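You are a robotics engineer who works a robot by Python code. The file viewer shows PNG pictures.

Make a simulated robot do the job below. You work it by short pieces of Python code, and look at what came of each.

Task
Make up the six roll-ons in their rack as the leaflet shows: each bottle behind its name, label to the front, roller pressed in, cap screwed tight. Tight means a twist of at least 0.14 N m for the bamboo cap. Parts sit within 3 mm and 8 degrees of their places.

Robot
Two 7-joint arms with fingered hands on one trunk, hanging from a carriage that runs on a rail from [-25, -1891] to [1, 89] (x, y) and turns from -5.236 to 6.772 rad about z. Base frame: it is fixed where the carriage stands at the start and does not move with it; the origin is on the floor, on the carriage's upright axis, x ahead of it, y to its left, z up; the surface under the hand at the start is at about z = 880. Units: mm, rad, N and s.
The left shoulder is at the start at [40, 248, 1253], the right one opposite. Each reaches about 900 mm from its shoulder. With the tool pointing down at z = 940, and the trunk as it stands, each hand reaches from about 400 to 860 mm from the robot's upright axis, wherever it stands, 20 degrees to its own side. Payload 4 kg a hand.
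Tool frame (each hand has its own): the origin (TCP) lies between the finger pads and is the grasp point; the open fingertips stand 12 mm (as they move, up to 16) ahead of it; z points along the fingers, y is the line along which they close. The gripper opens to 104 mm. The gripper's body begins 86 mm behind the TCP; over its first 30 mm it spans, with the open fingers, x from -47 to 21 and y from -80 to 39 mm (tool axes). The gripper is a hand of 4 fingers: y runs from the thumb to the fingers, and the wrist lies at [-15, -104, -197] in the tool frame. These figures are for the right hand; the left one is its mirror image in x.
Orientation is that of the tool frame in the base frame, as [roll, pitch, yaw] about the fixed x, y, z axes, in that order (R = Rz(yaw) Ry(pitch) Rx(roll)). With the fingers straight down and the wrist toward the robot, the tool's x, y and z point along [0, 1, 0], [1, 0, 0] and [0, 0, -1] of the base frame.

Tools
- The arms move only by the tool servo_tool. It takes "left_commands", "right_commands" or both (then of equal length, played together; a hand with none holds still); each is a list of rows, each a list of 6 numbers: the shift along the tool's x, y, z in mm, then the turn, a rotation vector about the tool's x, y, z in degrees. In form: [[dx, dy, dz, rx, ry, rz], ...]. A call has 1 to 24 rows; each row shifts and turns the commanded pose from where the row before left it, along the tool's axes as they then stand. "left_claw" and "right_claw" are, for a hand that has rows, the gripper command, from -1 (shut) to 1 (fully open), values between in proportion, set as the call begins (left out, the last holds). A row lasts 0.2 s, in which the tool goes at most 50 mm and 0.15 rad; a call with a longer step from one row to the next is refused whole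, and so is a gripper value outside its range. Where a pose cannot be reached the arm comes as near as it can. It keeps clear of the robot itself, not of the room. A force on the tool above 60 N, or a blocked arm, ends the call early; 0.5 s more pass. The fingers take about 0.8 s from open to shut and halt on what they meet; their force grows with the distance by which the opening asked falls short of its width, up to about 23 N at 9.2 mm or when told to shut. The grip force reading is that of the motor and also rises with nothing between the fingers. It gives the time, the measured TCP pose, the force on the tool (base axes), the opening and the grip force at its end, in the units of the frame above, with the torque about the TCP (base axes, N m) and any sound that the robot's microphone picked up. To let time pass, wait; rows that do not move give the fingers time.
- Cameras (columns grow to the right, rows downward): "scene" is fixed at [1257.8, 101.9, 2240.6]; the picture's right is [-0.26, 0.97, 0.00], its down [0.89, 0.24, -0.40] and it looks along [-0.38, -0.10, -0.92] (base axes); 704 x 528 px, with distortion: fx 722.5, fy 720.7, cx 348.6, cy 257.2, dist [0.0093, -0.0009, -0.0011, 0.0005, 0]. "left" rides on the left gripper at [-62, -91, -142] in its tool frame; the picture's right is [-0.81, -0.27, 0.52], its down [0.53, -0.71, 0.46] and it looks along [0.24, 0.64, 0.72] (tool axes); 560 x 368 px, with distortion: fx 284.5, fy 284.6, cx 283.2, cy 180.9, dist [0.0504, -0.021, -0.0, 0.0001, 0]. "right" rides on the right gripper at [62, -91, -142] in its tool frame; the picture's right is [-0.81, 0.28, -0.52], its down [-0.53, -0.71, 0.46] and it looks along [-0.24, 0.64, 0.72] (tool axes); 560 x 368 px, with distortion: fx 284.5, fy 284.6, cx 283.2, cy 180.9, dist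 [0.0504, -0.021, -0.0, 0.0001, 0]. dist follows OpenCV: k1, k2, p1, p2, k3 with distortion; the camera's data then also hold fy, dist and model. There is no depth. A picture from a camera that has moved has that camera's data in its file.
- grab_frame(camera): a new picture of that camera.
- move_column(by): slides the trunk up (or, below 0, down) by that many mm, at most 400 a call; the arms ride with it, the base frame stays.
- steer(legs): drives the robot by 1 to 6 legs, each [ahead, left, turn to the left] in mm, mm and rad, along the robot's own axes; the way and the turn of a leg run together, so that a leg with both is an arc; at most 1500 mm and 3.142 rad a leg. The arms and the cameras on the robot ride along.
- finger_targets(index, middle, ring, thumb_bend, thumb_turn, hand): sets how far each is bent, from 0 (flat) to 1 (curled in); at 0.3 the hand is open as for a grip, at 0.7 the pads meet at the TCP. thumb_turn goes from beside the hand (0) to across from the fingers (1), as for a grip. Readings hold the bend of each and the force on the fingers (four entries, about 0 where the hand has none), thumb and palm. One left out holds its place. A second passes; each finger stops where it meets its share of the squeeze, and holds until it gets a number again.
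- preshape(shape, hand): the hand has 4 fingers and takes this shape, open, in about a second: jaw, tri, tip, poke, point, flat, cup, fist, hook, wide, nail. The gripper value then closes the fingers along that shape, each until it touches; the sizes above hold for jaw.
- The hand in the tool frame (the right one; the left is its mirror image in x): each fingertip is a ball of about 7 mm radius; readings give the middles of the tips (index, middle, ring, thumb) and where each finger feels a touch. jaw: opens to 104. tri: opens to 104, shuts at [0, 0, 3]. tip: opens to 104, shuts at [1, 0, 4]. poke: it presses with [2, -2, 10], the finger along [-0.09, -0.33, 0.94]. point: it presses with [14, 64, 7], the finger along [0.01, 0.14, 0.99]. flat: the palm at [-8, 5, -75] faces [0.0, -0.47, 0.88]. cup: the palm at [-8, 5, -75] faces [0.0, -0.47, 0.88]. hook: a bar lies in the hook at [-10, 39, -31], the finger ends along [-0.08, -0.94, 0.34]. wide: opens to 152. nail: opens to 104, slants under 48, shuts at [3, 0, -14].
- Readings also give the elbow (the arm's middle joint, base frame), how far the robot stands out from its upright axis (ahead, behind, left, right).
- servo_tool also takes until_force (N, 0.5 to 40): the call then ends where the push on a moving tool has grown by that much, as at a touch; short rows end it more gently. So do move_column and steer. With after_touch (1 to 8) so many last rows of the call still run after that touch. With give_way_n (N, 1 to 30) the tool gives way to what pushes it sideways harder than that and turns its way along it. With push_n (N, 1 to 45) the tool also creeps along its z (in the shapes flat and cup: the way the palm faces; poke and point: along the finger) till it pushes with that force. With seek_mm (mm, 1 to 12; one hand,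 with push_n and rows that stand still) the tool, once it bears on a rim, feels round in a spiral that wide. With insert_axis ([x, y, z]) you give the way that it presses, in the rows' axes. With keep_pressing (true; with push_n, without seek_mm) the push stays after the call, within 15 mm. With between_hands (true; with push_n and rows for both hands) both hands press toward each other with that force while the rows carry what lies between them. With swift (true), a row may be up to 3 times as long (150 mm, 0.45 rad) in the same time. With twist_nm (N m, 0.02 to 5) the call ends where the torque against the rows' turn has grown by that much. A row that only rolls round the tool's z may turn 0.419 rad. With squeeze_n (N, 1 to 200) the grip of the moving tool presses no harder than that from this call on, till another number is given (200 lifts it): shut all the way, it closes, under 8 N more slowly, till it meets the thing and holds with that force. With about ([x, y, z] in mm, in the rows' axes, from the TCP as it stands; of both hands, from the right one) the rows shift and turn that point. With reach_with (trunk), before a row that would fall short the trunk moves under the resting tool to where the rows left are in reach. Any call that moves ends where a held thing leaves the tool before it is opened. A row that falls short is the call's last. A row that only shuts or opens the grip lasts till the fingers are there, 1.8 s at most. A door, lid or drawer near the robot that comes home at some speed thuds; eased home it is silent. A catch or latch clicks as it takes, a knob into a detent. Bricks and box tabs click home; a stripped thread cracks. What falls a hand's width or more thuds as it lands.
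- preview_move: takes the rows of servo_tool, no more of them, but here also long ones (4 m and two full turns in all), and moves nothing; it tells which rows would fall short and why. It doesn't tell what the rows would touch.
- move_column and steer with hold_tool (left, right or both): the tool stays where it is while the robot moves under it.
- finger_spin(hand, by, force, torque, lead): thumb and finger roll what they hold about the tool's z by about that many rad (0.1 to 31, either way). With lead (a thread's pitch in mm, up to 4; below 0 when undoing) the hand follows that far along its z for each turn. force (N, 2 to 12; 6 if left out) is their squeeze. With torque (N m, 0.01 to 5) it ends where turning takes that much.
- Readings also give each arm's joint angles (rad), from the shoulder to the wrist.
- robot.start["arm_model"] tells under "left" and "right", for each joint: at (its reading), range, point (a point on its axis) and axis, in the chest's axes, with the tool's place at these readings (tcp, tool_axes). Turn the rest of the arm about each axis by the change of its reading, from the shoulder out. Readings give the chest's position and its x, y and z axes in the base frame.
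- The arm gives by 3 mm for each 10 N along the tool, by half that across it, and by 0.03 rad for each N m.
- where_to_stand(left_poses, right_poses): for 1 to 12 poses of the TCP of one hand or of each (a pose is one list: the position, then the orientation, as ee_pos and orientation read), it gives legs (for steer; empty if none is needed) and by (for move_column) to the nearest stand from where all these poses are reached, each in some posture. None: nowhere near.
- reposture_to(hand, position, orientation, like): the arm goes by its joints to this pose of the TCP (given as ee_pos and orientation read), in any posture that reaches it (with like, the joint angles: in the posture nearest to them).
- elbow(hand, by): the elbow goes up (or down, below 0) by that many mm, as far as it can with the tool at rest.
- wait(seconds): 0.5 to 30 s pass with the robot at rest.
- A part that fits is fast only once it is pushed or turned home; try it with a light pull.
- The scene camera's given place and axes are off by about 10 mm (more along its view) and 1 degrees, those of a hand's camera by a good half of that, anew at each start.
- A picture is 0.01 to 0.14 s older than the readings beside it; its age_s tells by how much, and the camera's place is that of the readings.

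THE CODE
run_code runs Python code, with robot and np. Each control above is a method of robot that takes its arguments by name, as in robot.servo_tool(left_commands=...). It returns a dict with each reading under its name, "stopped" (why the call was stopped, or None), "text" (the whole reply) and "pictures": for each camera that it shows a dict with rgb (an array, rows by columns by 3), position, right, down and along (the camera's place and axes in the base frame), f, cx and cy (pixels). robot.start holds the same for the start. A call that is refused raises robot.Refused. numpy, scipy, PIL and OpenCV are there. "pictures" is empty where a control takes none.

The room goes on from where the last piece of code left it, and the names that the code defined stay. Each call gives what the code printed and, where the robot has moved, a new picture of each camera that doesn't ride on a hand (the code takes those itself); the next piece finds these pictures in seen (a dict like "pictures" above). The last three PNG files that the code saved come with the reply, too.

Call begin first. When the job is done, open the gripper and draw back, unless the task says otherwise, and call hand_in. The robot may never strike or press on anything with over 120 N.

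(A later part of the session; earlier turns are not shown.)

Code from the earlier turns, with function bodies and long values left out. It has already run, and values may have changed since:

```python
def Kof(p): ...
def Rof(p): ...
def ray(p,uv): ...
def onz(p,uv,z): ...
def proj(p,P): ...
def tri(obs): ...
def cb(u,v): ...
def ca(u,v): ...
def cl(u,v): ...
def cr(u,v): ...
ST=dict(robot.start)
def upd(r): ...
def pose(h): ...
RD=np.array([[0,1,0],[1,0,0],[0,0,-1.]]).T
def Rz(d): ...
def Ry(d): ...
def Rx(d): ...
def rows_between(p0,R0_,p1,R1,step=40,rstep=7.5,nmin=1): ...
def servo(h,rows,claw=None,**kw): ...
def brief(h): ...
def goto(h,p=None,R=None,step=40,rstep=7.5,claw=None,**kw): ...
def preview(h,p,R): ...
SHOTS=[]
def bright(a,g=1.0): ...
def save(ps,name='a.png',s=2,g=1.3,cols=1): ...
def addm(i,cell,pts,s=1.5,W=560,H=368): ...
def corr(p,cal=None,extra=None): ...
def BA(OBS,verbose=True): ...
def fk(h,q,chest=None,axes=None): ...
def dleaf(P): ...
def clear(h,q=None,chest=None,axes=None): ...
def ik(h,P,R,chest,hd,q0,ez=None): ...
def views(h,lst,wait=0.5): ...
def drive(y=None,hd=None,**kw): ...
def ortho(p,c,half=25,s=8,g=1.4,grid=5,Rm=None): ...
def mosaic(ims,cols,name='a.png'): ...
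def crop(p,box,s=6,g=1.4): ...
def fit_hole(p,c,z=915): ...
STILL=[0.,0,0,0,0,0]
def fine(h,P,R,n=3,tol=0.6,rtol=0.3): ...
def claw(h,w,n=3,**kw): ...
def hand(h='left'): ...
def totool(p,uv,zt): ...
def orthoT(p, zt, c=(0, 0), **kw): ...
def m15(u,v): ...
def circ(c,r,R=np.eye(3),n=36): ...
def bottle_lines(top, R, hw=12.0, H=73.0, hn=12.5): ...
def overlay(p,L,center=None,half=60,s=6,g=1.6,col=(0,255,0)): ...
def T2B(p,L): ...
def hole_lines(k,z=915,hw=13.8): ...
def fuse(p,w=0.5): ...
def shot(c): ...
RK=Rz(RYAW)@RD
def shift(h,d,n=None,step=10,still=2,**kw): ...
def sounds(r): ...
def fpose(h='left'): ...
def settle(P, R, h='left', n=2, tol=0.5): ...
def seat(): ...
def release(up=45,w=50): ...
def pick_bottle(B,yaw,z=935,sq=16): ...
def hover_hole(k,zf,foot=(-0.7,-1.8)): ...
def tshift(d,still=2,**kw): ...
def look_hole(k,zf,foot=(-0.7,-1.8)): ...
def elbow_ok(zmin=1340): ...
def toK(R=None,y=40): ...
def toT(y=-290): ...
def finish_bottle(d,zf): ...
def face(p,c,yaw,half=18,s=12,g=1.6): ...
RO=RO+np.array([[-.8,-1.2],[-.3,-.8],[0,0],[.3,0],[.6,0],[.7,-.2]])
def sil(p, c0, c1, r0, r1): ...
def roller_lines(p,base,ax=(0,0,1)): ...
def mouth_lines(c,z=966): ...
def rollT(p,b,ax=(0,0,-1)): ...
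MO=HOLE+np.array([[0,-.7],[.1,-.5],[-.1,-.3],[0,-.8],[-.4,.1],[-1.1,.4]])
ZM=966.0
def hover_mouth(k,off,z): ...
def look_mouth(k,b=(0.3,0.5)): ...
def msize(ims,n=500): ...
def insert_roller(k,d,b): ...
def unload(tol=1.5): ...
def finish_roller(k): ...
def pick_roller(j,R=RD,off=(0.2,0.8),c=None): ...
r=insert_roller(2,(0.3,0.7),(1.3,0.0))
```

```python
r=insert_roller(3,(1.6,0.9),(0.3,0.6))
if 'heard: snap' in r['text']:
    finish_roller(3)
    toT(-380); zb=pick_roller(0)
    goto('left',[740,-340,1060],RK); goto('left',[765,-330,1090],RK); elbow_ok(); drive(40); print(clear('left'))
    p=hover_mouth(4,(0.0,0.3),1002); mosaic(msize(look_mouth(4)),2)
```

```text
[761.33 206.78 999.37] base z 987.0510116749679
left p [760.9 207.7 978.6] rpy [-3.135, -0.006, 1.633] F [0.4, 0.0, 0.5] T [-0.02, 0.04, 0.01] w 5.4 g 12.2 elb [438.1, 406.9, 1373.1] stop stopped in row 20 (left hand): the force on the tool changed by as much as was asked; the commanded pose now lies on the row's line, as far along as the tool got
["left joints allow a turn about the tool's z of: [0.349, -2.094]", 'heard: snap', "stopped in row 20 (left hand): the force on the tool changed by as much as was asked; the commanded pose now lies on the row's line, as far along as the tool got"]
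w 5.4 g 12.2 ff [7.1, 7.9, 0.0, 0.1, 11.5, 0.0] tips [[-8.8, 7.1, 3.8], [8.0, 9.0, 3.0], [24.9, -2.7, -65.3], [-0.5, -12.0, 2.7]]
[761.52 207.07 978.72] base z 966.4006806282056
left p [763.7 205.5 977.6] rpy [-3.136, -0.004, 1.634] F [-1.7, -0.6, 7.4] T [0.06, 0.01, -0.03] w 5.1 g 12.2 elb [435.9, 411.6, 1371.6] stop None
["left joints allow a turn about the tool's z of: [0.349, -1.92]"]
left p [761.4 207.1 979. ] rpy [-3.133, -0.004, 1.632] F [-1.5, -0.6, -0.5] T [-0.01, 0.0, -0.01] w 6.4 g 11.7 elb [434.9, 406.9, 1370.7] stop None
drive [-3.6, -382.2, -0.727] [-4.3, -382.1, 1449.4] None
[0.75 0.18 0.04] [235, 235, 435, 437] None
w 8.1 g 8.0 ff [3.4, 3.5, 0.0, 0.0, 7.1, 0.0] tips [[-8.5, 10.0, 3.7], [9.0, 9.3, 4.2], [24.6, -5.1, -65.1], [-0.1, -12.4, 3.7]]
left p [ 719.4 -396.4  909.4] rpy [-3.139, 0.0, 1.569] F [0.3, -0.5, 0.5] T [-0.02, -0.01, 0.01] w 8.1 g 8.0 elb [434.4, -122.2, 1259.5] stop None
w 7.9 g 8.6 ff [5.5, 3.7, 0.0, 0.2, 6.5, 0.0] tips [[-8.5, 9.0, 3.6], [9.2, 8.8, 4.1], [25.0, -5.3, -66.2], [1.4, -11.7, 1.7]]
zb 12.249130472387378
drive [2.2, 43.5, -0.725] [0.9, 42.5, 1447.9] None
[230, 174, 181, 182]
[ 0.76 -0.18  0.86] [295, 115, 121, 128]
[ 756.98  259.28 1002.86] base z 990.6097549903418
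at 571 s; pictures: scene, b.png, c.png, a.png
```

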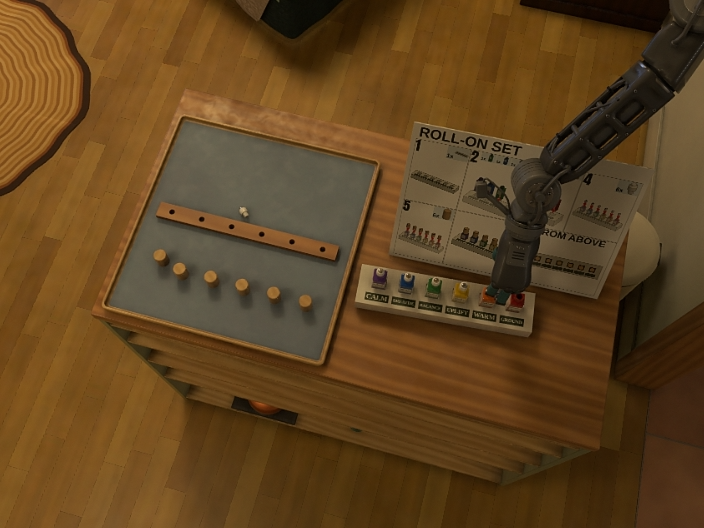

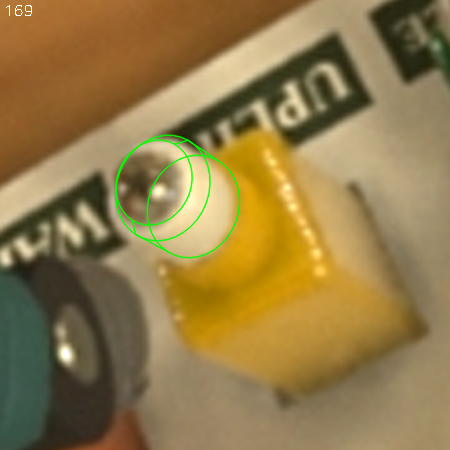

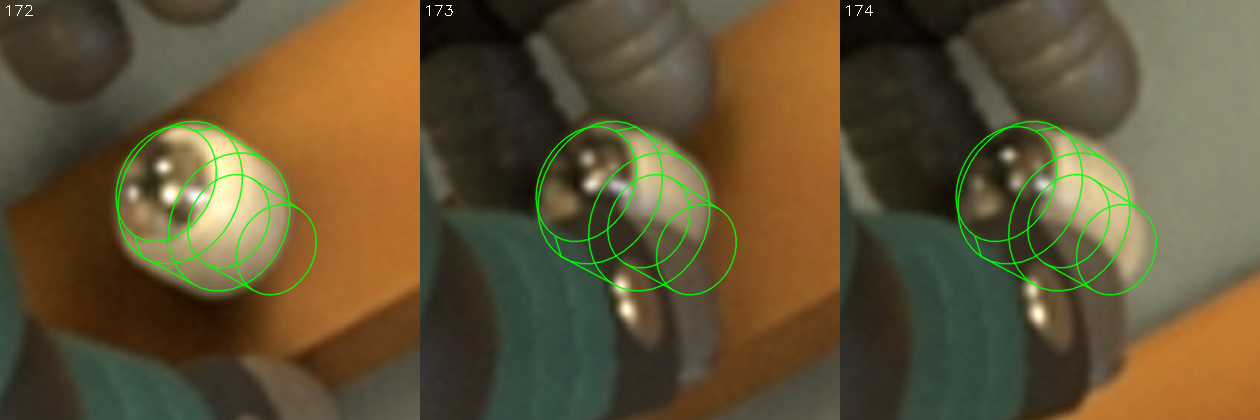

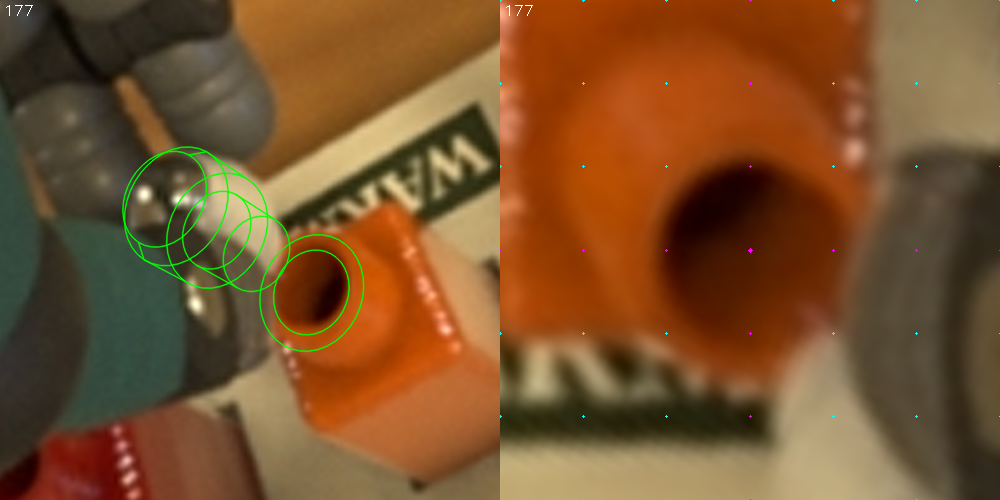

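```python
r=insert_roller(4,(0.6,-0.2),(-0.2,0.7))
if 'heard: snap' in r['text']:
    finish_roller(4)
    toT(-330)
    out=views('left',[([735,-195,970],RD),([700,-200,960],Rz(-30)@RD)])
    mosaic([ortho(p,[681,-254,z],half=20,s=12) for p in out for z in (893,)],2,'c.png')
```

```text
[756.24 259.69 998.48] base z 986.2309271681181
left p [757.4 260.2 978.2] rpy [3.139, 0.005, 1.638] F [-0.9, 0.0, 0.7] T [0.01, -0.02, 0.0] w 7.4 g 10.2 elb [430.8, 423.5, 1402.8] stop stopped in row 20 (left hand): the force on the tool changed by as much as was asked; the commanded pose now lies on the row's line, as far along as the tool got
["left joints allow a turn about the tool's z of: [0.349, -2.094]", 'heard: snap', "stopped in row 20 (left hand): the force on the tool changed by as much as was asked; the commanded pose now lies on the row's line, as far along as the tool got"]
w 7.4 g 10.2 ff [7.0, 3.9, 0.0, 0.0, 8.2, 0.1] tips [[-8.9, 7.9, 3.7], [9.0, 9.0, 2.8], [25.0, -5.3, -66.2], [0.0, -12.6, 2.8]]
[757.19 259.92 978.64] base z 966.3893069071264
left p [759.1 260.1 976.6] rpy [3.137, 0.005, 1.638] F [-1.0, 1.2, 9.2] T [0.04, 0.0, 0.04] w 8.7 g 12.2 elb [429.0, 423.3, 1400.1] stop None
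["left joints allow a turn about the tool's z of: [0.349, -2.094]"]
left p [757.6 259.4 979.5] rpy [3.141, 0.002, 1.639] F [-0.4, 0.0, -0.7] T [0.04, -0.02, -0.03] w 7.3 g 8.6 elb [429.1, 422.8, 1400.6] stop None
drive [-4.3, -326.6, -0.725] [-4.8, -325.3, 1449.1] None
181 [ 734.8 -194.3  971.9] [ 0.21  1.33 -0.77  1.57  0.53 -0.76  1.42] [244, 172, 247, 250]
182 [ 701.1 -200.1  959.1] [ 0.18  1.43 -0.88  1.58  0.68 -0.35  0.95] [269, 153, 201, 218]
at 595 s; pictures: scene, a.png, b.png, c.png
```

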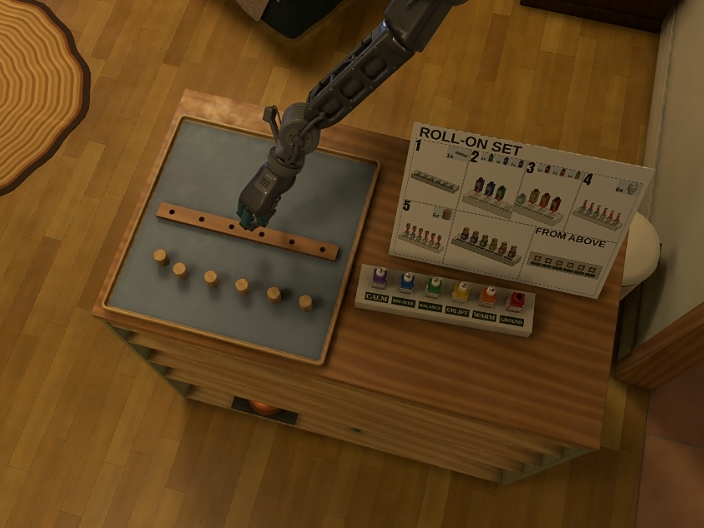

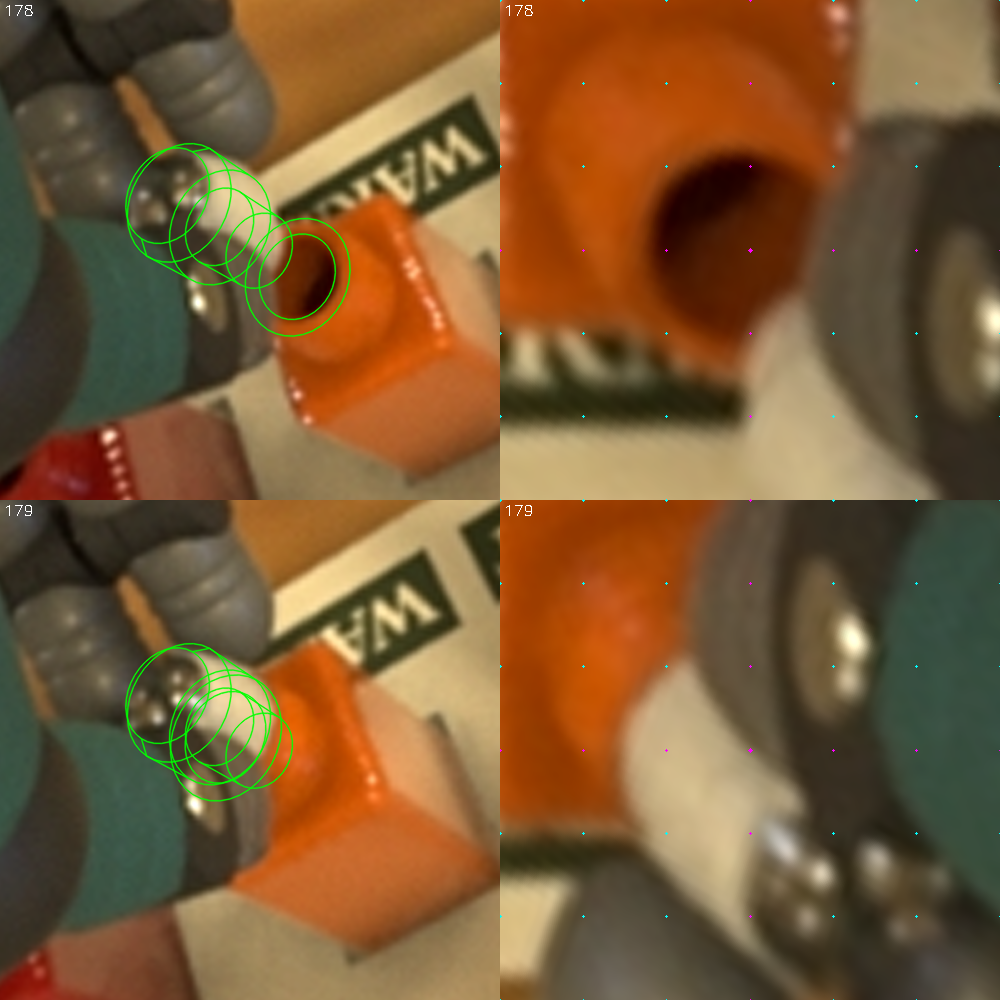

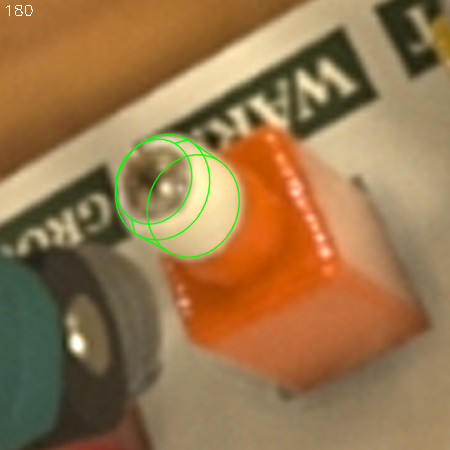

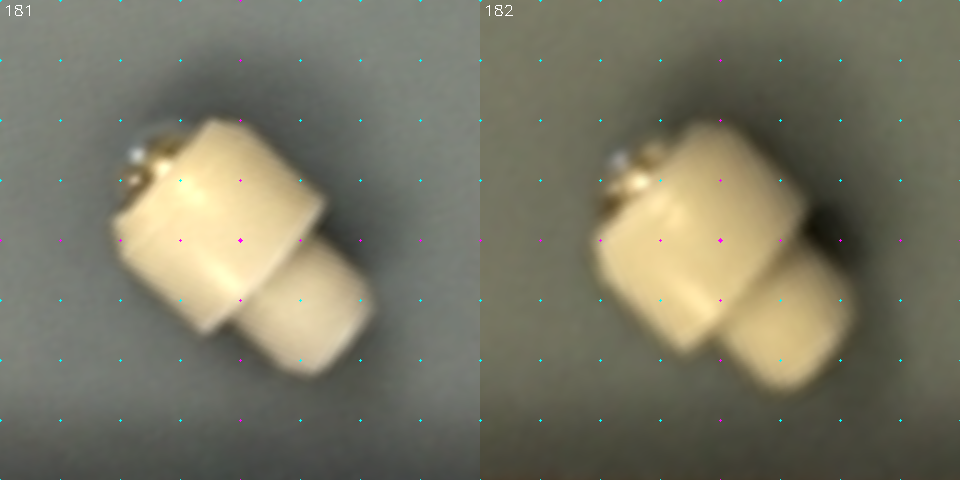

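```python
goto('left',[680,-255,1000],Rz(-42.7)@RD); drive(-400,hold_tool='left')
upd(robot.preshape(shape='tip',hand='left')); claw('left',27,n=5); hand()
sd=np.array([0.678,0.735,0]); LB=np.array([683.6,-251.9,892.8]); LC=LB-4.8*sd
RP=Rz(-42.7)@RD@Ry(45); RQ=Rz(-42.7)@RD@Ry(-45)
print(preview('left',LC+[0,0,5],RP)['text']); print(preview('left',[720,-332,910],RQ)['text'])
P=LC-RP@[0,0,3.0]
goto('left',P+[0,0,80],RP); brief('left'); print(clear('left'),ST['left_joint angles'])
goto('left',P+[0,0,25],RP,step=12); upd(robot.wait(seconds=0.5)); p=settle(P+[0,0,22],RP,n=1); print(p['tp']-P,p['position'],clear('left'),ST['left_joint angles']); hand()
mosaic([overlay(p,roller_lines(p,LB,-sd),center=LB+[0,0,8],half=55,s=7)],1); save(p,'b.png',s=1.5)
```

```text
drive [-5.1, -393.9, -0.721] [-3.7, -398.5, 1448.1] None
w 25.5 g 0.1 ff [0.0, 0.1, 0.1, 0.0, 0.1, 0.1] tips [[0.1, 20.7, 3.8], [7.5, -3.4, -46.6], [25.1, -6.9, -55.9], [-0.3, -22.5, 2.5]]
every row is in reach
left fingertips at the last pose, as now bent (base frame): [[697.0, -266.0, 895.0], [658.0, -272.0, 937.0], [660.0, -266.0, 955.0], [665.0, -238.0, 896.0]]
left hand would fall short: row 3 (row 3: the arm is stretched; short by 11.0 mm and 0.07 rad; the last pose is in reach with the trunk moved by -150.0 mm; with reach_with the robot looks for a place from which the rows are in reach)
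left fingertips at the last pose, as now bent (base frame): [[733.0, -347.0, 907.0], [743.0, -300.0, 938.0], [753.0, -284.0, 932.0], [702.0, -318.0, 908.0]]
left p [ 679.  -255.5  976.8] rpy [-3.141, -0.786, 0.83] F [0.4, -0.6, -0.7] T [0.0, 0.0, -0.01] w 25.5 g 0.1 elb [424.5, -30.4, 1359.6] stop None
[260, 234, 332, 332] [0.26, 1.356, -1.075, 1.838, -0.14, -1.044, 1.044]
[-0.15  1.38 20.83] [ 514.24 -300.59  970.75] [235, 217, 335, 335] [0.229, 1.211, -1.093, 1.655, -0.258, -0.988, 1.101]
w 25.5 g 0.2 ff [0.0, 0.1, 0.1, 0.0, 0.1, 0.0] tips [[0.1, 20.7, 3.8], [7.5, -3.4, -46.6], [25.1, -6.9, -55.9], [-0.3, -22.5, 2.5]]
at 608 s; pictures: scene, a.png, b.png
```

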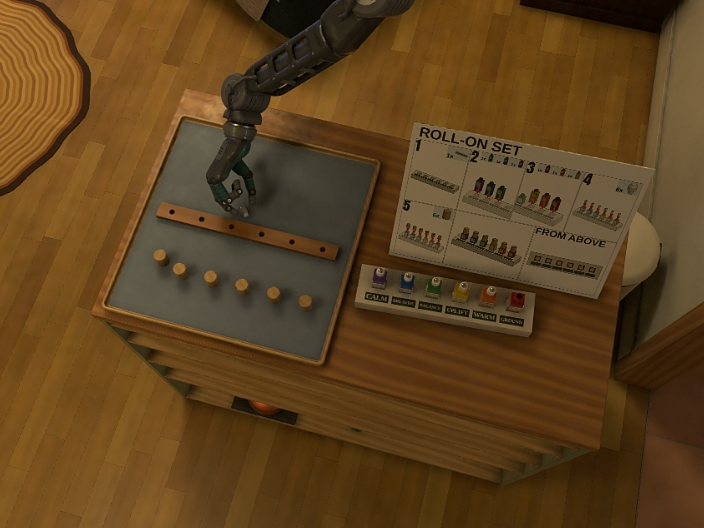

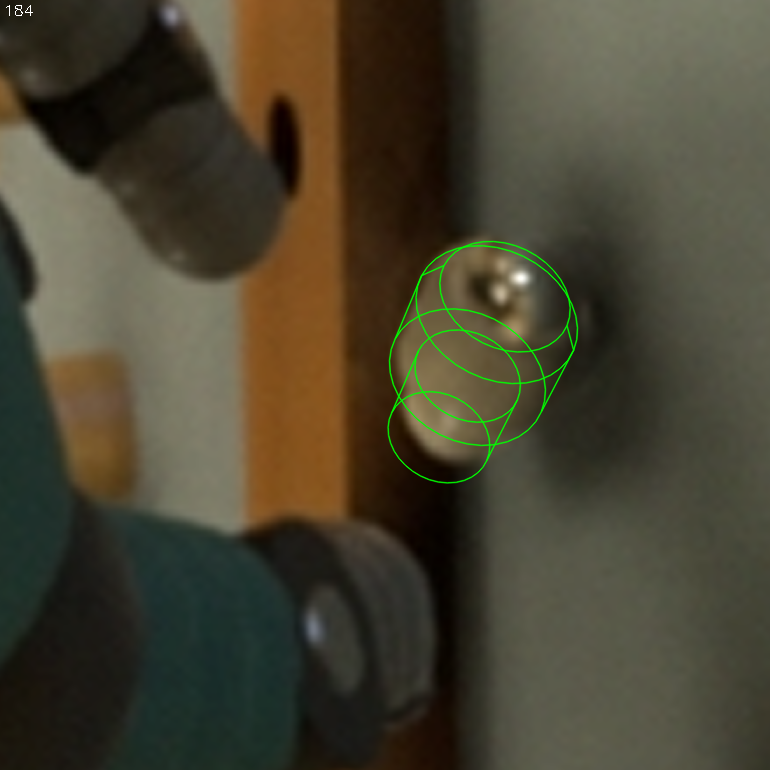

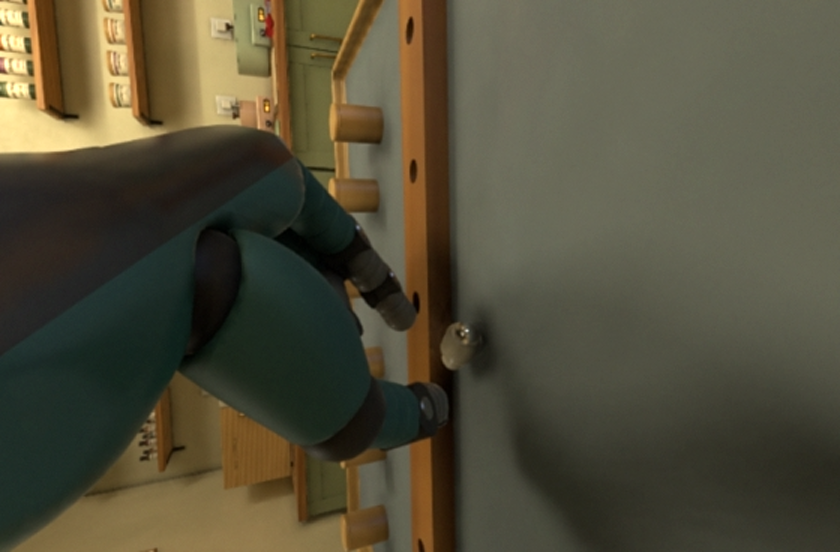

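```python
d=P-p['tp']; r=shift('left',[0.7*d[0],0.7*d[1],d[2]],step=1.5,until_force=2); brief('left'); p1=shot('left'); print(p1['tp']-P); hand()
print('roller centre in tool',p1['tR'].T@(LC-p1['tp']))
def tips_lines(p): 
    L=[]
    for t in (ST['left_fingertips'][0],ST['left_fingertips'][3]):
        c=p['tp']+p['tR']@np.array(t); v=c-corr(p)['position']; v/=np.linalg.norm(v); a=np.cross(v,[0,0,1]); a/=np.linalg.norm(a); L.append(circ(c,7,np.array([a,np.cross(v,a),v]).T))
    return L
mosaic([overlay(p1,roller_lines(p1,LB,-sd)+tips_lines(p1),center=LC,half=50,s=7)],1)
```

```text
left p [ 678.5 -257.2  896.3] rpy [3.136, -0.785, 0.832] F [0.0, 0.3, 0.1] T [0.01, -0.05, 0.02] w 25.5 g 0.1 elb [416.8, -56.4, 1298.8] stop None
[-0.78  0.16  1.31]
w 25.5 g 0.1 ff [0.1, 0.0, 0.0, 0.0, 0.1, 0.1] tips [[0.1, 20.7, 3.8], [7.5, -3.4, -46.6], [25.1, -6.9, -55.9], [-0.3, -22.5, 2.5]]
roller centre in tool [-0.63  0.67  4.22]
at 611 s; pictures: scene, a.png
```

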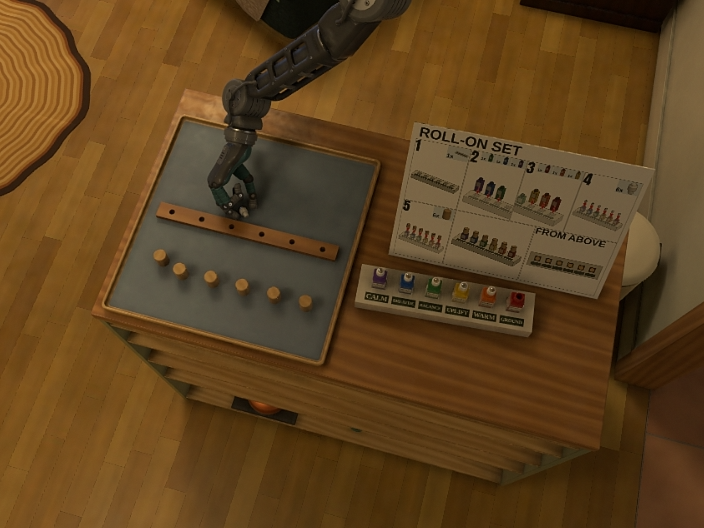

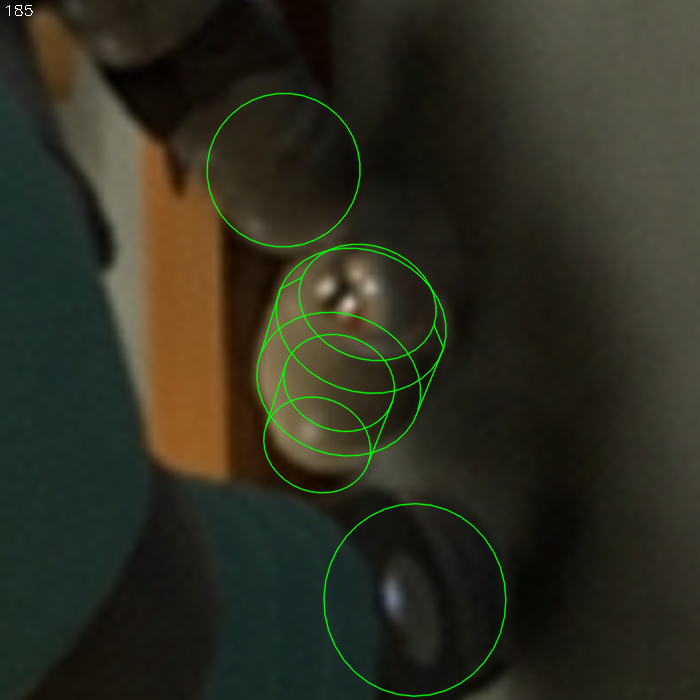

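```python
r=shift('left',[0.3,-0.3,-1.4],step=0.5,until_force=2); brief('left'); p1=shot('left'); cT=p1['tR'].T@(LC-p1['tp']); print(cT)
r=claw('left',0,n=8,squeeze_n=10); hand(); brief('left'); p2=shot('left')
shift('left',[0,0,10],step=2); p3=shot('left'); hand(); shift('left',[0,0,40],step=8); p4=shot('left'); hand(); print(sounds(ST))
aT=p2['tR'].T@(-sd); bT=p2['tR'].T@(LB-p2['tp']); print(aT,bT)
mosaic([overlay(x,rollT(x,bT,aT),center=x['tp']+x['tR']@[0,0,4],half=35,s=7,g=2.2) for x in (p2,p3,p4)],3)
```

```text
left p [ 678.8 -257.3  896.1] rpy [3.136, -0.785, 0.832] F [0.1, -0.2, 1.1] T [-0.01, -0.03, 0.01] w 25.6 g 0.0 elb [416.8, -56.4, 1298.8] stop stopped in row 3 (left hand): the force on the tool changed by as much as was asked; the commanded pose now lies on the row's line, as far along as the tool got
[-0.56  0.39  3.95]
w 9.4 g 7.0 ff [6.8, 0.0, 0.1, 0.0, 4.1, 0.0] tips [[-1.6, 10.9, 4.0], [8.2, -4.0, -57.1], [24.9, -5.3, -64.3], [-0.2, -14.2, 3.4]]
left p [ 678.7 -257.   896.3] rpy [3.133, -0.785, 0.834] F [-1.0, 0.0, 2.4] T [-0.01, -0.02, 0.0] w 9.4 g 7.0 elb [416.8, -56.4, 1298.8] stop None
w 10.4 g 4.8 ff [4.1, 0.0, 0.0, 0.0, 4.2, 0.0] tips [[-1.6, 10.9, 4.0], [8.2, -4.0, -57.1], [24.9, -5.3, -64.3], [-0.2, -14.2, 3.4]]
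w 10.4 g 4.4 ff [4.1, 0.0, 0.0, 0.0, 4.1, 0.0] tips [[-1.6, 10.9, 4.0], [8.2, -4.0, -57.1], [24.9, -5.3, -64.3], [-0.2, -14.2, 3.4]]
["left joints allow a turn about the tool's z of: [3.84, -3.142]"]
[-0.71 -0.   -0.71] [2.58 0.65 7.43]
at 618 s; pictures: scene, a.png
```

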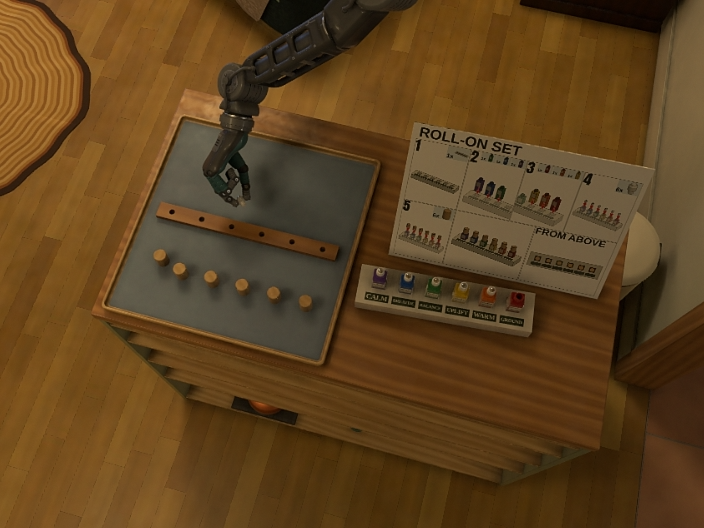

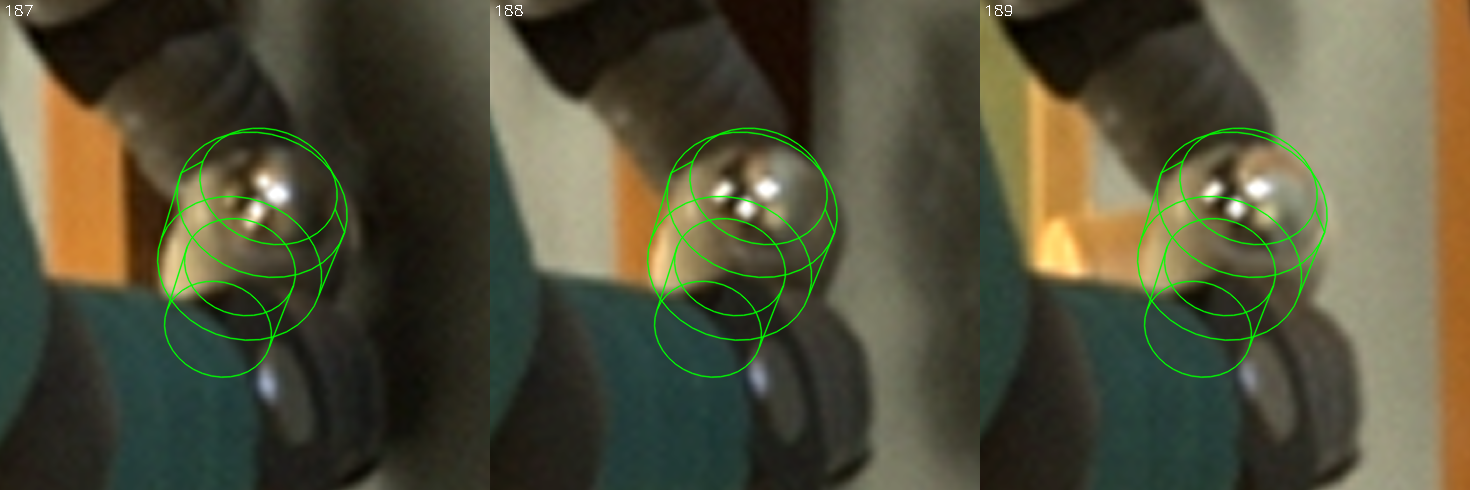

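```python
RQ=Rz(10)@RD@Ry(-45)
print(preview('left',[640,-380,960],Rz(-15)@RD)['text'])
goto('left',[640,-380,960],Rz(-15)@RD,step=15,rstep=4); hand(); print(clear('left'))
print(preview('left',[640,-400,960],RQ)['text'])
goto('left',[640,-400,960],RQ,step=15,rstep=4); hand(); brief('left'); print(clear('left'),ST['left_joint angles'],sounds(ST))
p=shot('left'); mosaic([overlay(p,rollT(p,bT+[0,-2,0],aT),center=p['tp']+p['tR']@[0,0,4],half=35,s=7,g=2)],1)
```

```text
every row is in reach
left fingertips at the last pose, as now bent (base frame): [[649.0, -382.0, 957.0], [638.0, -370.0, 1018.0], [641.0, -353.0, 1024.0], [625.0, -375.0, 958.0]]
w 10.4 g 4.7 ff [4.0, 0.0, 0.1, 0.0, 4.2, 0.0] tips [[-1.6, 10.9, 4.0], [8.2, -4.0, -57.1], [24.9, -5.3, -64.3], [-0.2, -14.2, 3.4]]
[240, 236, 389, 398]
every row is in reach
left fingertips at the last pose, as now bent (base frame): [[651.0, -401.0, 957.0], [629.0, -355.0, 994.0], [624.0, -338.0, 987.0], [626.0, -404.0, 957.0]]
w 9.4 g 4.4 ff [3.6, 0.1, 0.0, 0.0, 3.7, 0.0] tips [[-1.2, 11.3, 4.6], [8.2, -4.0, -57.1], [24.9, -5.3, -64.3], [0.0, -12.7, 3.0]]
left p [ 639.3 -399.4  959.2] rpy [-3.136, 0.785, 1.754] F [0.0, -0.5, 0.5] T [0.02, 0.01, -0.03] w 9.4 g 4.4 elb [366.4, -17.1, 1287.2] stop None
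[239, 215, 327, 350] [-0.262, 1.103, -0.442, 1.742, -0.4, -0.469, 2.641] ["left joints allow a turn about the tool's z of: [5.585, -2.443]"]
at 624 s; pictures: scene, a.png
```

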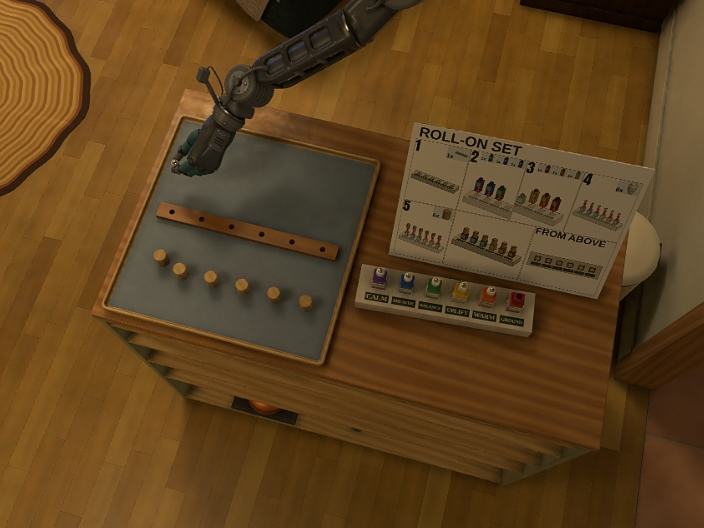

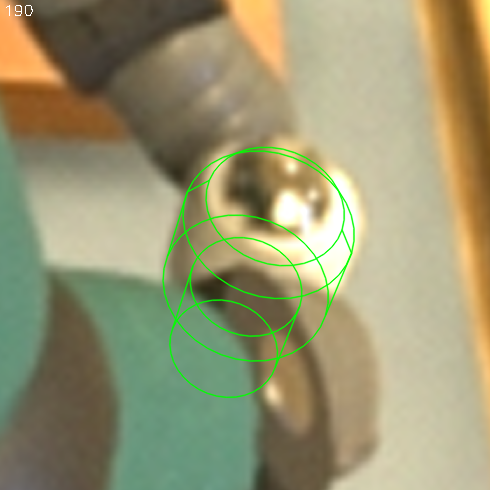

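```python
goto('left',[620,-420,1030],RQ,step=15)
drive(hd=-18,hold_tool='left'); brief('left'); brief('right')
upd(robot.move_column(by=-80,hold_tool='left')); brief('left'); print(clear('left'),ST['left_joint angles']); hand()
upd(robot.preshape(shape='fist',hand='right'))
pl=shot('left'); OBJ=pl['tp']+pl['tR']@bT
out=[]
for yaw in (35,):
    R=Rz(yaw)@Ry(-50)@RD; P=OBJ-R@[100,25,70]; print(P,preview('right',P-[40,60,-40],R)['text'].split('\n')[0])
    goto('right',P-[40,60,-40],R); print(preview('right',P,R)['text'].split('\n')[0]); goto('right',P,R,step=15,until_force=4); upd(robot.wait(seconds=0.5)); brief('right'); out.append(shot('right'))
pl=shot('left')
def roll_in(pc,pl,b,a): return roller_lines(pc,pl['tp']+pl['tR']@np.array(b,float),pl['tR']@np.array(a,float))
save(out,'b.png',s=1.5)
mosaic([overlay(x,roll_in(x,pl,bT+[0,-2,0],aT),center=OBJ,half=35,s=8,g=1.6) for x in out],1)
```

```text
drive [-7.3, -397.3, -0.318] [-4.1, -398.3, 1447.6] None
left p [ 621.2 -421.3 1030.6] rpy [-3.141, 0.781, 1.742] F [0.0, -1.1, 0.3] T [0.03, 0.0, -0.02] w 9.0 g 4.7 elb [292.5, -11.3, 1232.4] stop None
right p [ 301.6 -918.6 1329.7] rpy [3.141, -0.008, 1.247] F [0.3, 0.6, -0.3] T [-0.02, 0.03, -0.05] w 103.9 g 0.1 elb [-145.9, -902.6, 1622.0] stop None
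left p [ 621.  -421.7 1030.7] rpy [3.139, 0.781, 1.741] F [-0.2, -0.4, 0.8] T [-0.02, 0.03, -0.02] w 9.0 g 4.5 elb [308.8, 9.5, 1187.1] stop None
[246, 229, 348, 369] [0.525, 0.883, -0.876, 1.876, 0.319, -0.756, 1.82]
w 9.0 g 4.5 ff [3.7, 0.0, 0.1, 0.0, 3.6, 0.0] tips [[-1.2, 11.3, 4.6], [8.2, -4.0, -57.1], [24.9, -5.3, -64.3], [-0.3, -13.6, 2.7]]
[ 622.34 -546.56 1049.87] every row is in reach
every row is in reach
right p [ 624.6 -546.3 1050.1] rpy [2.272, 0.0, 2.184] F [0.0, 0.2, 0.2] T [-0.01, 0.03, 0.0] w 0.0 g 0.1 elb [156.5, -844.3, 1207.7] stop None
at 641 s; pictures: scene, b.png, a.png
```

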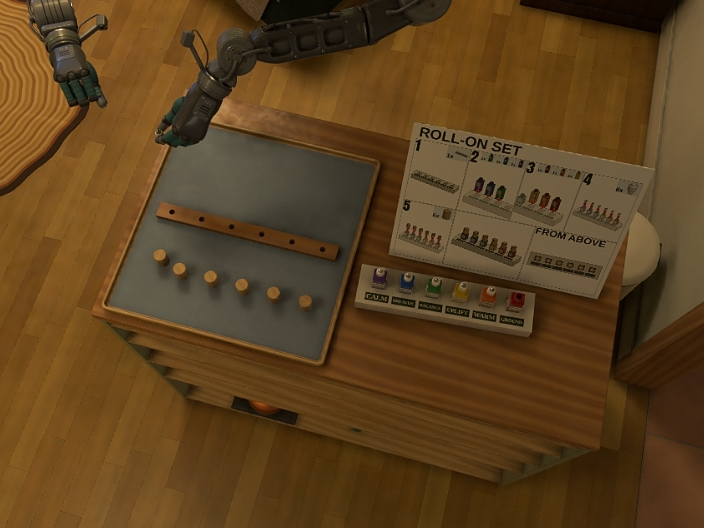

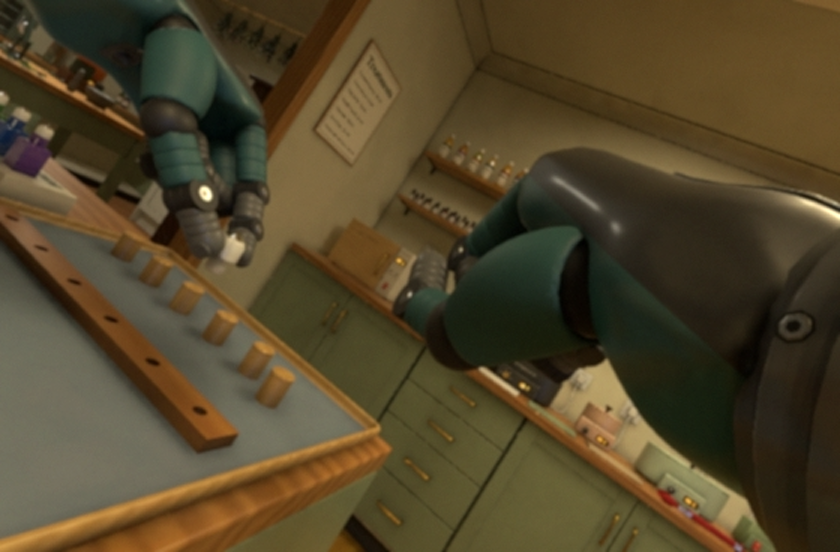

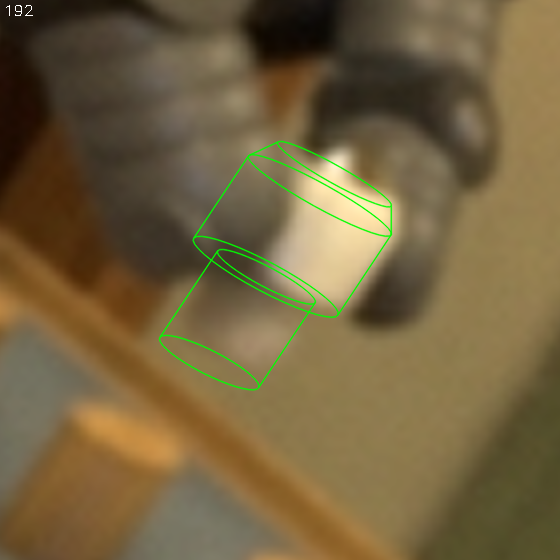

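```python
bT2=bT+[0,-1.2,0]; HB=np.array([*RO[0],897.0])
goto('right',pose('right')[0]+[-20,-50,10])
P=HB+[0,0,9+14]-RQ@bT2; print(preview('left',P-[0,0,20],RQ)['text'].split('\n')[0])
goto('left',P+[0,0,30],RQ,step=15); goto('left',P+[0,0,4],RQ,step=8); upd(robot.wait(seconds=0.5)); pl=settle(P,RQ,n=1); print(pl['tp']-P,clear('left')); hand()
R=Rz(35)@Ry(-30)@RD; PR=HB+[0,0,15]-R@[105,25,75]; print(PR,preview('right',PR,R)['text'].split('\n')[0])
goto('right',PR+[0,0,50],R); goto('right',PR,R,step=12,until_force=4); upd(robot.wait(seconds=0.5)); brief('right')
def look2():
    pl=shot('left'); pr=shot('right'); print('base',pl['tp']+pl['tR']@bT2-HB)
    return [overlay(x,roll_in(x,pl,bT2,aT)+[circ(HB,5.6)],center=HB+[0,0,12],half=35,s=8,g=1.6) for x in (pl,pr)]+[ortho(pl,HB,half=14,s=20)]
mosaic(look2(),3)
```

```text
every row is in reach
[ 0.96  1.09 -1.38] [236, 213, 315, 341]
w 9.0 g 4.6 ff [3.5, 0.0, 0.1, 0.0, 3.6, 0.0] tips [[-1.2, 11.3, 4.6], [8.2, -4.0, -57.1], [24.9, -5.3, -64.3], [-0.3, -13.6, 2.7]]
[ 730.93 -516.24  964.45] right hand would fall short: row 3 (row 3: the arm is stretched; short by 14.0 mm and 0.035 rad; the last pose is in reach with the trunk moved by -50.0 mm; with reach_with the robot looks for a place from which the rows are in reach)
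right p [ 731.4 -515.3  991. ] rpy [2.615, 0.0, 2.181] F [-0.2, -0.2, -0.3] T [0.0, -0.01, 0.01] w 0.0 g 0.1 elb [257.4, -641.6, 1241.0] stop None
base [ 0.42  0.58 22.43]
at 650 s; pictures: scene, a.png
```

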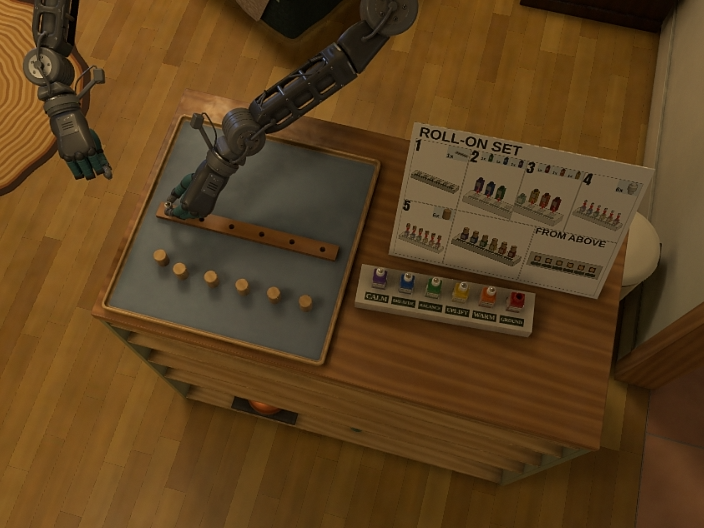

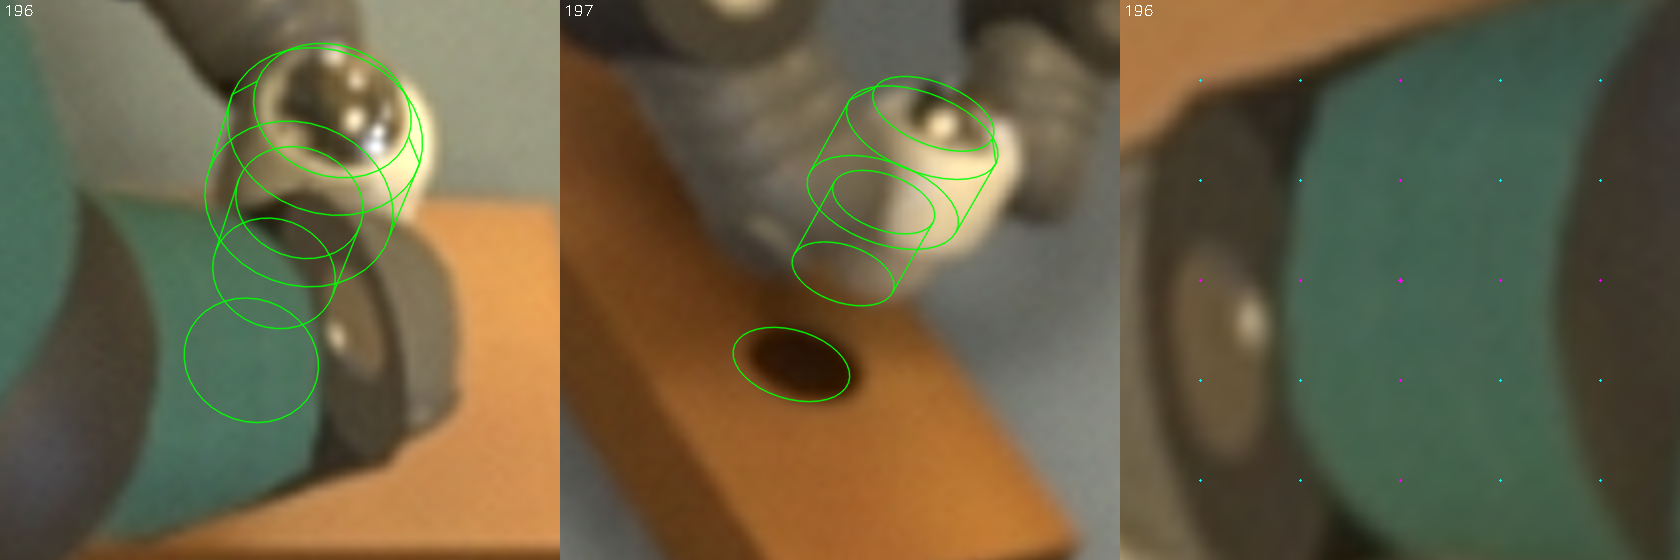

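```python
shift('left',[-1.2,0.4,-10.5],step=2,until_force=1.5); brief('left')
ims=look2(); pr=SHOTS[-1]
mosaic([ims[0],ims[1],overlay(pr,[],center=HB+[0,0,8],half=28,s=10,g=2)],3)
```

```text
left p [ 719.4 -393.1  916.8] rpy [3.139, 0.791, 1.739] F [0.8, 0.8, 0.4] T [0.04, -0.02, 0.03] w 9.0 g 4.6 elb [330.8, -47.5, 1166.3] stop None
base [-0.01  0.21 12.51]
at 652 s; pictures: scene, a.png
```

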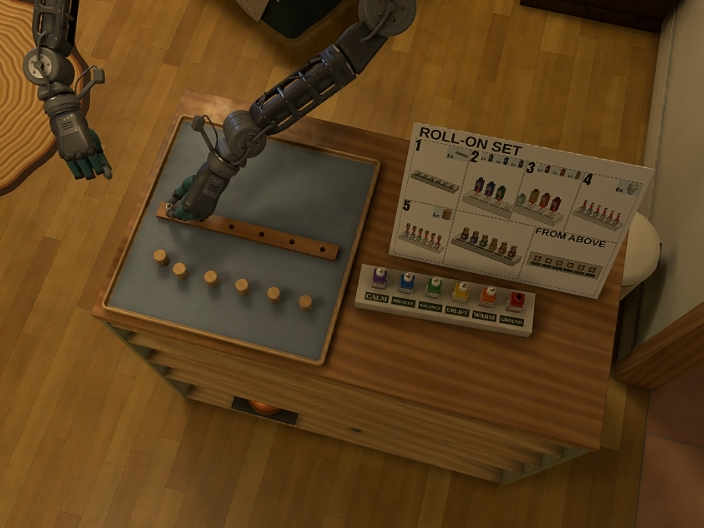

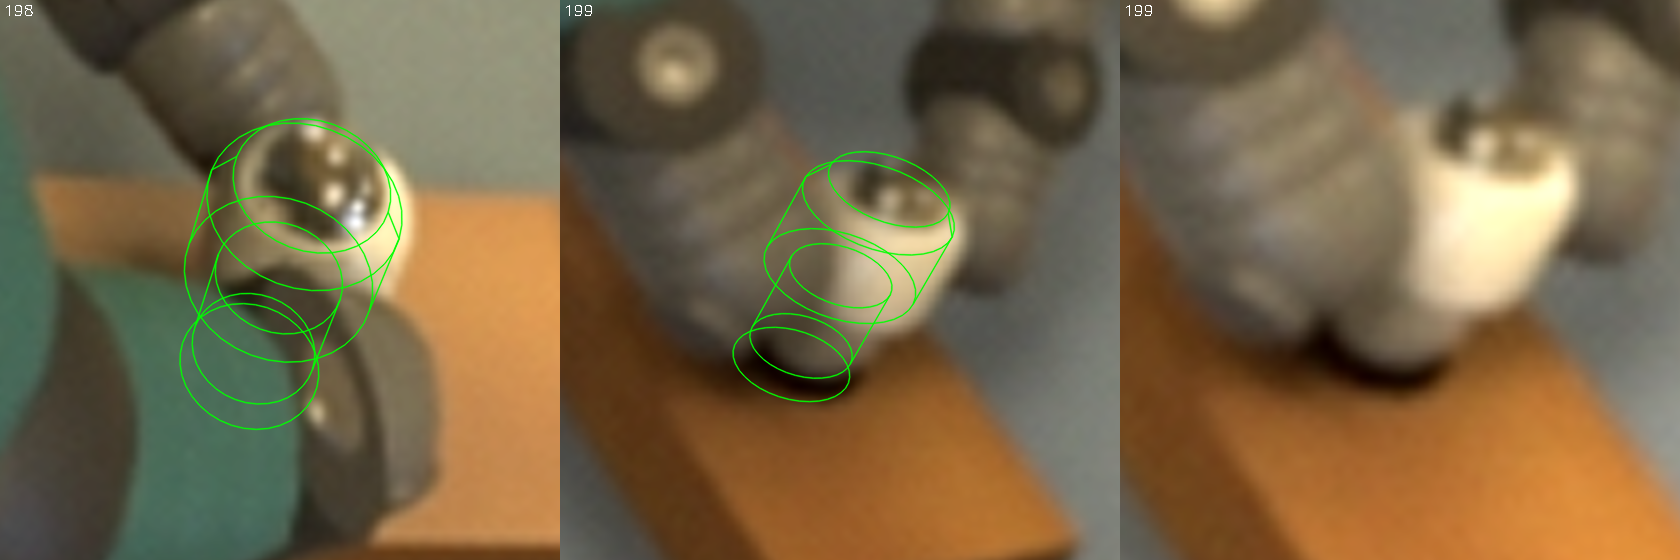

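```python
r=shift('left',[-0.4,0.4,-6],step=1,until_force=2); brief('left'); ims=look2()[1:2]
if not r['stopped']: r=shift('left',[0,0,-6],step=1,until_force=2); brief('left')
hand(); i2=look2(); mosaic(ims+i2[:2],3)
```

```text
left p [ 717.2 -392.1  910.9] rpy [3.139, 0.791, 1.739] F [1.4, -0.1, -0.3] T [-0.02, -0.03, -0.02] w 8.9 g 4.6 elb [331.7, -49.6, 1162.3] stop None
base [-1.08  0.49  6.46]
left p [ 717.4 -391.7  909. ] rpy [3.139, 0.789, 1.739] F [0.9, 0.7, 0.0] T [0.04, 0.02, 0.0] w 10.4 g 5.2 elb [333.4, -53.9, 1164.6] stop stopped in row 4 (left hand): the force on the tool changed by as much as was asked; the commanded pose now lies on the row's line, as far along as the tool got
w 10.4 g 5.2 ff [5.3, 0.0, 0.0, 0.0, 5.2, 0.0] tips [[-0.5, 12.2, 4.0], [8.0, -2.9, -58.2], [25.2, -4.5, -64.5], [-0.1, -13.9, 3.4]]
base [-1.09  1.65  4.49]
at 655 s; pictures: scene, a.png
```

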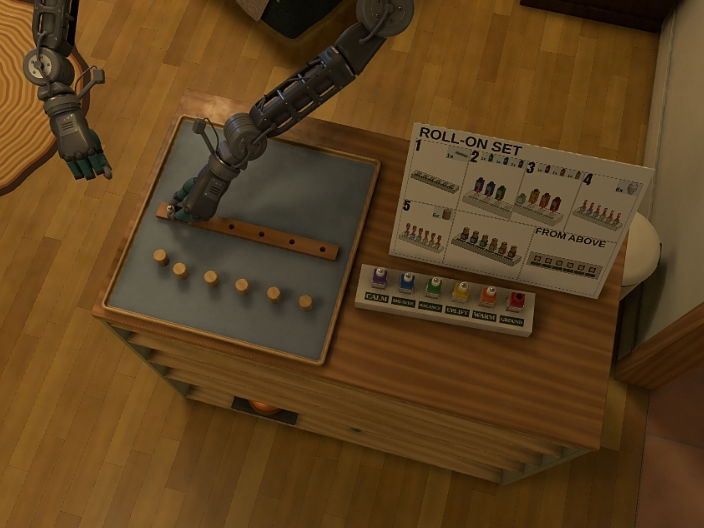

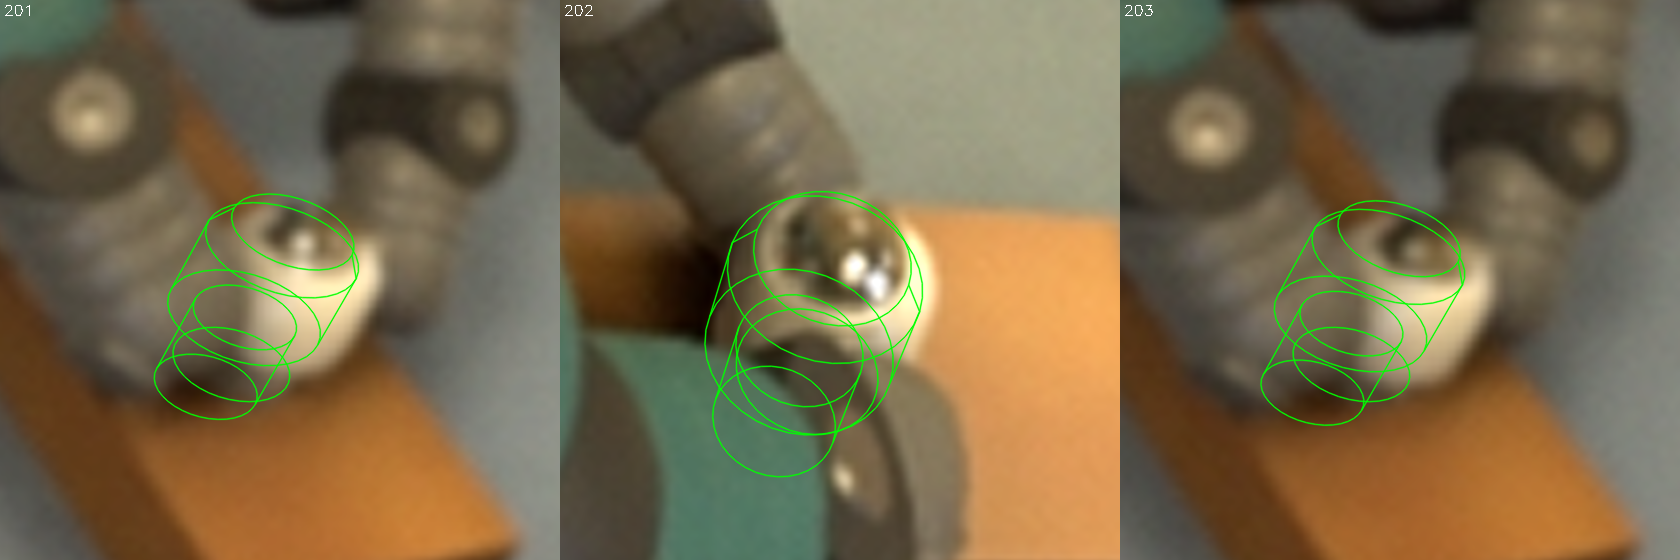

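```python
claw('left',18,n=4); claw('left',28,n=3); p1=shot('right')
shift('left',[0,0,8],step=2); shift('left',[0,0,50],step=10); p2=shot('right'); p3=shot('left')
mosaic([overlay(x,roller_lines(x,HB)[:7],center=HB+[0,0,8],half=30,s=8) for x in (p1,p2,p3)],3)
```

```text
at 662 s; pictures: scene, a.png
```

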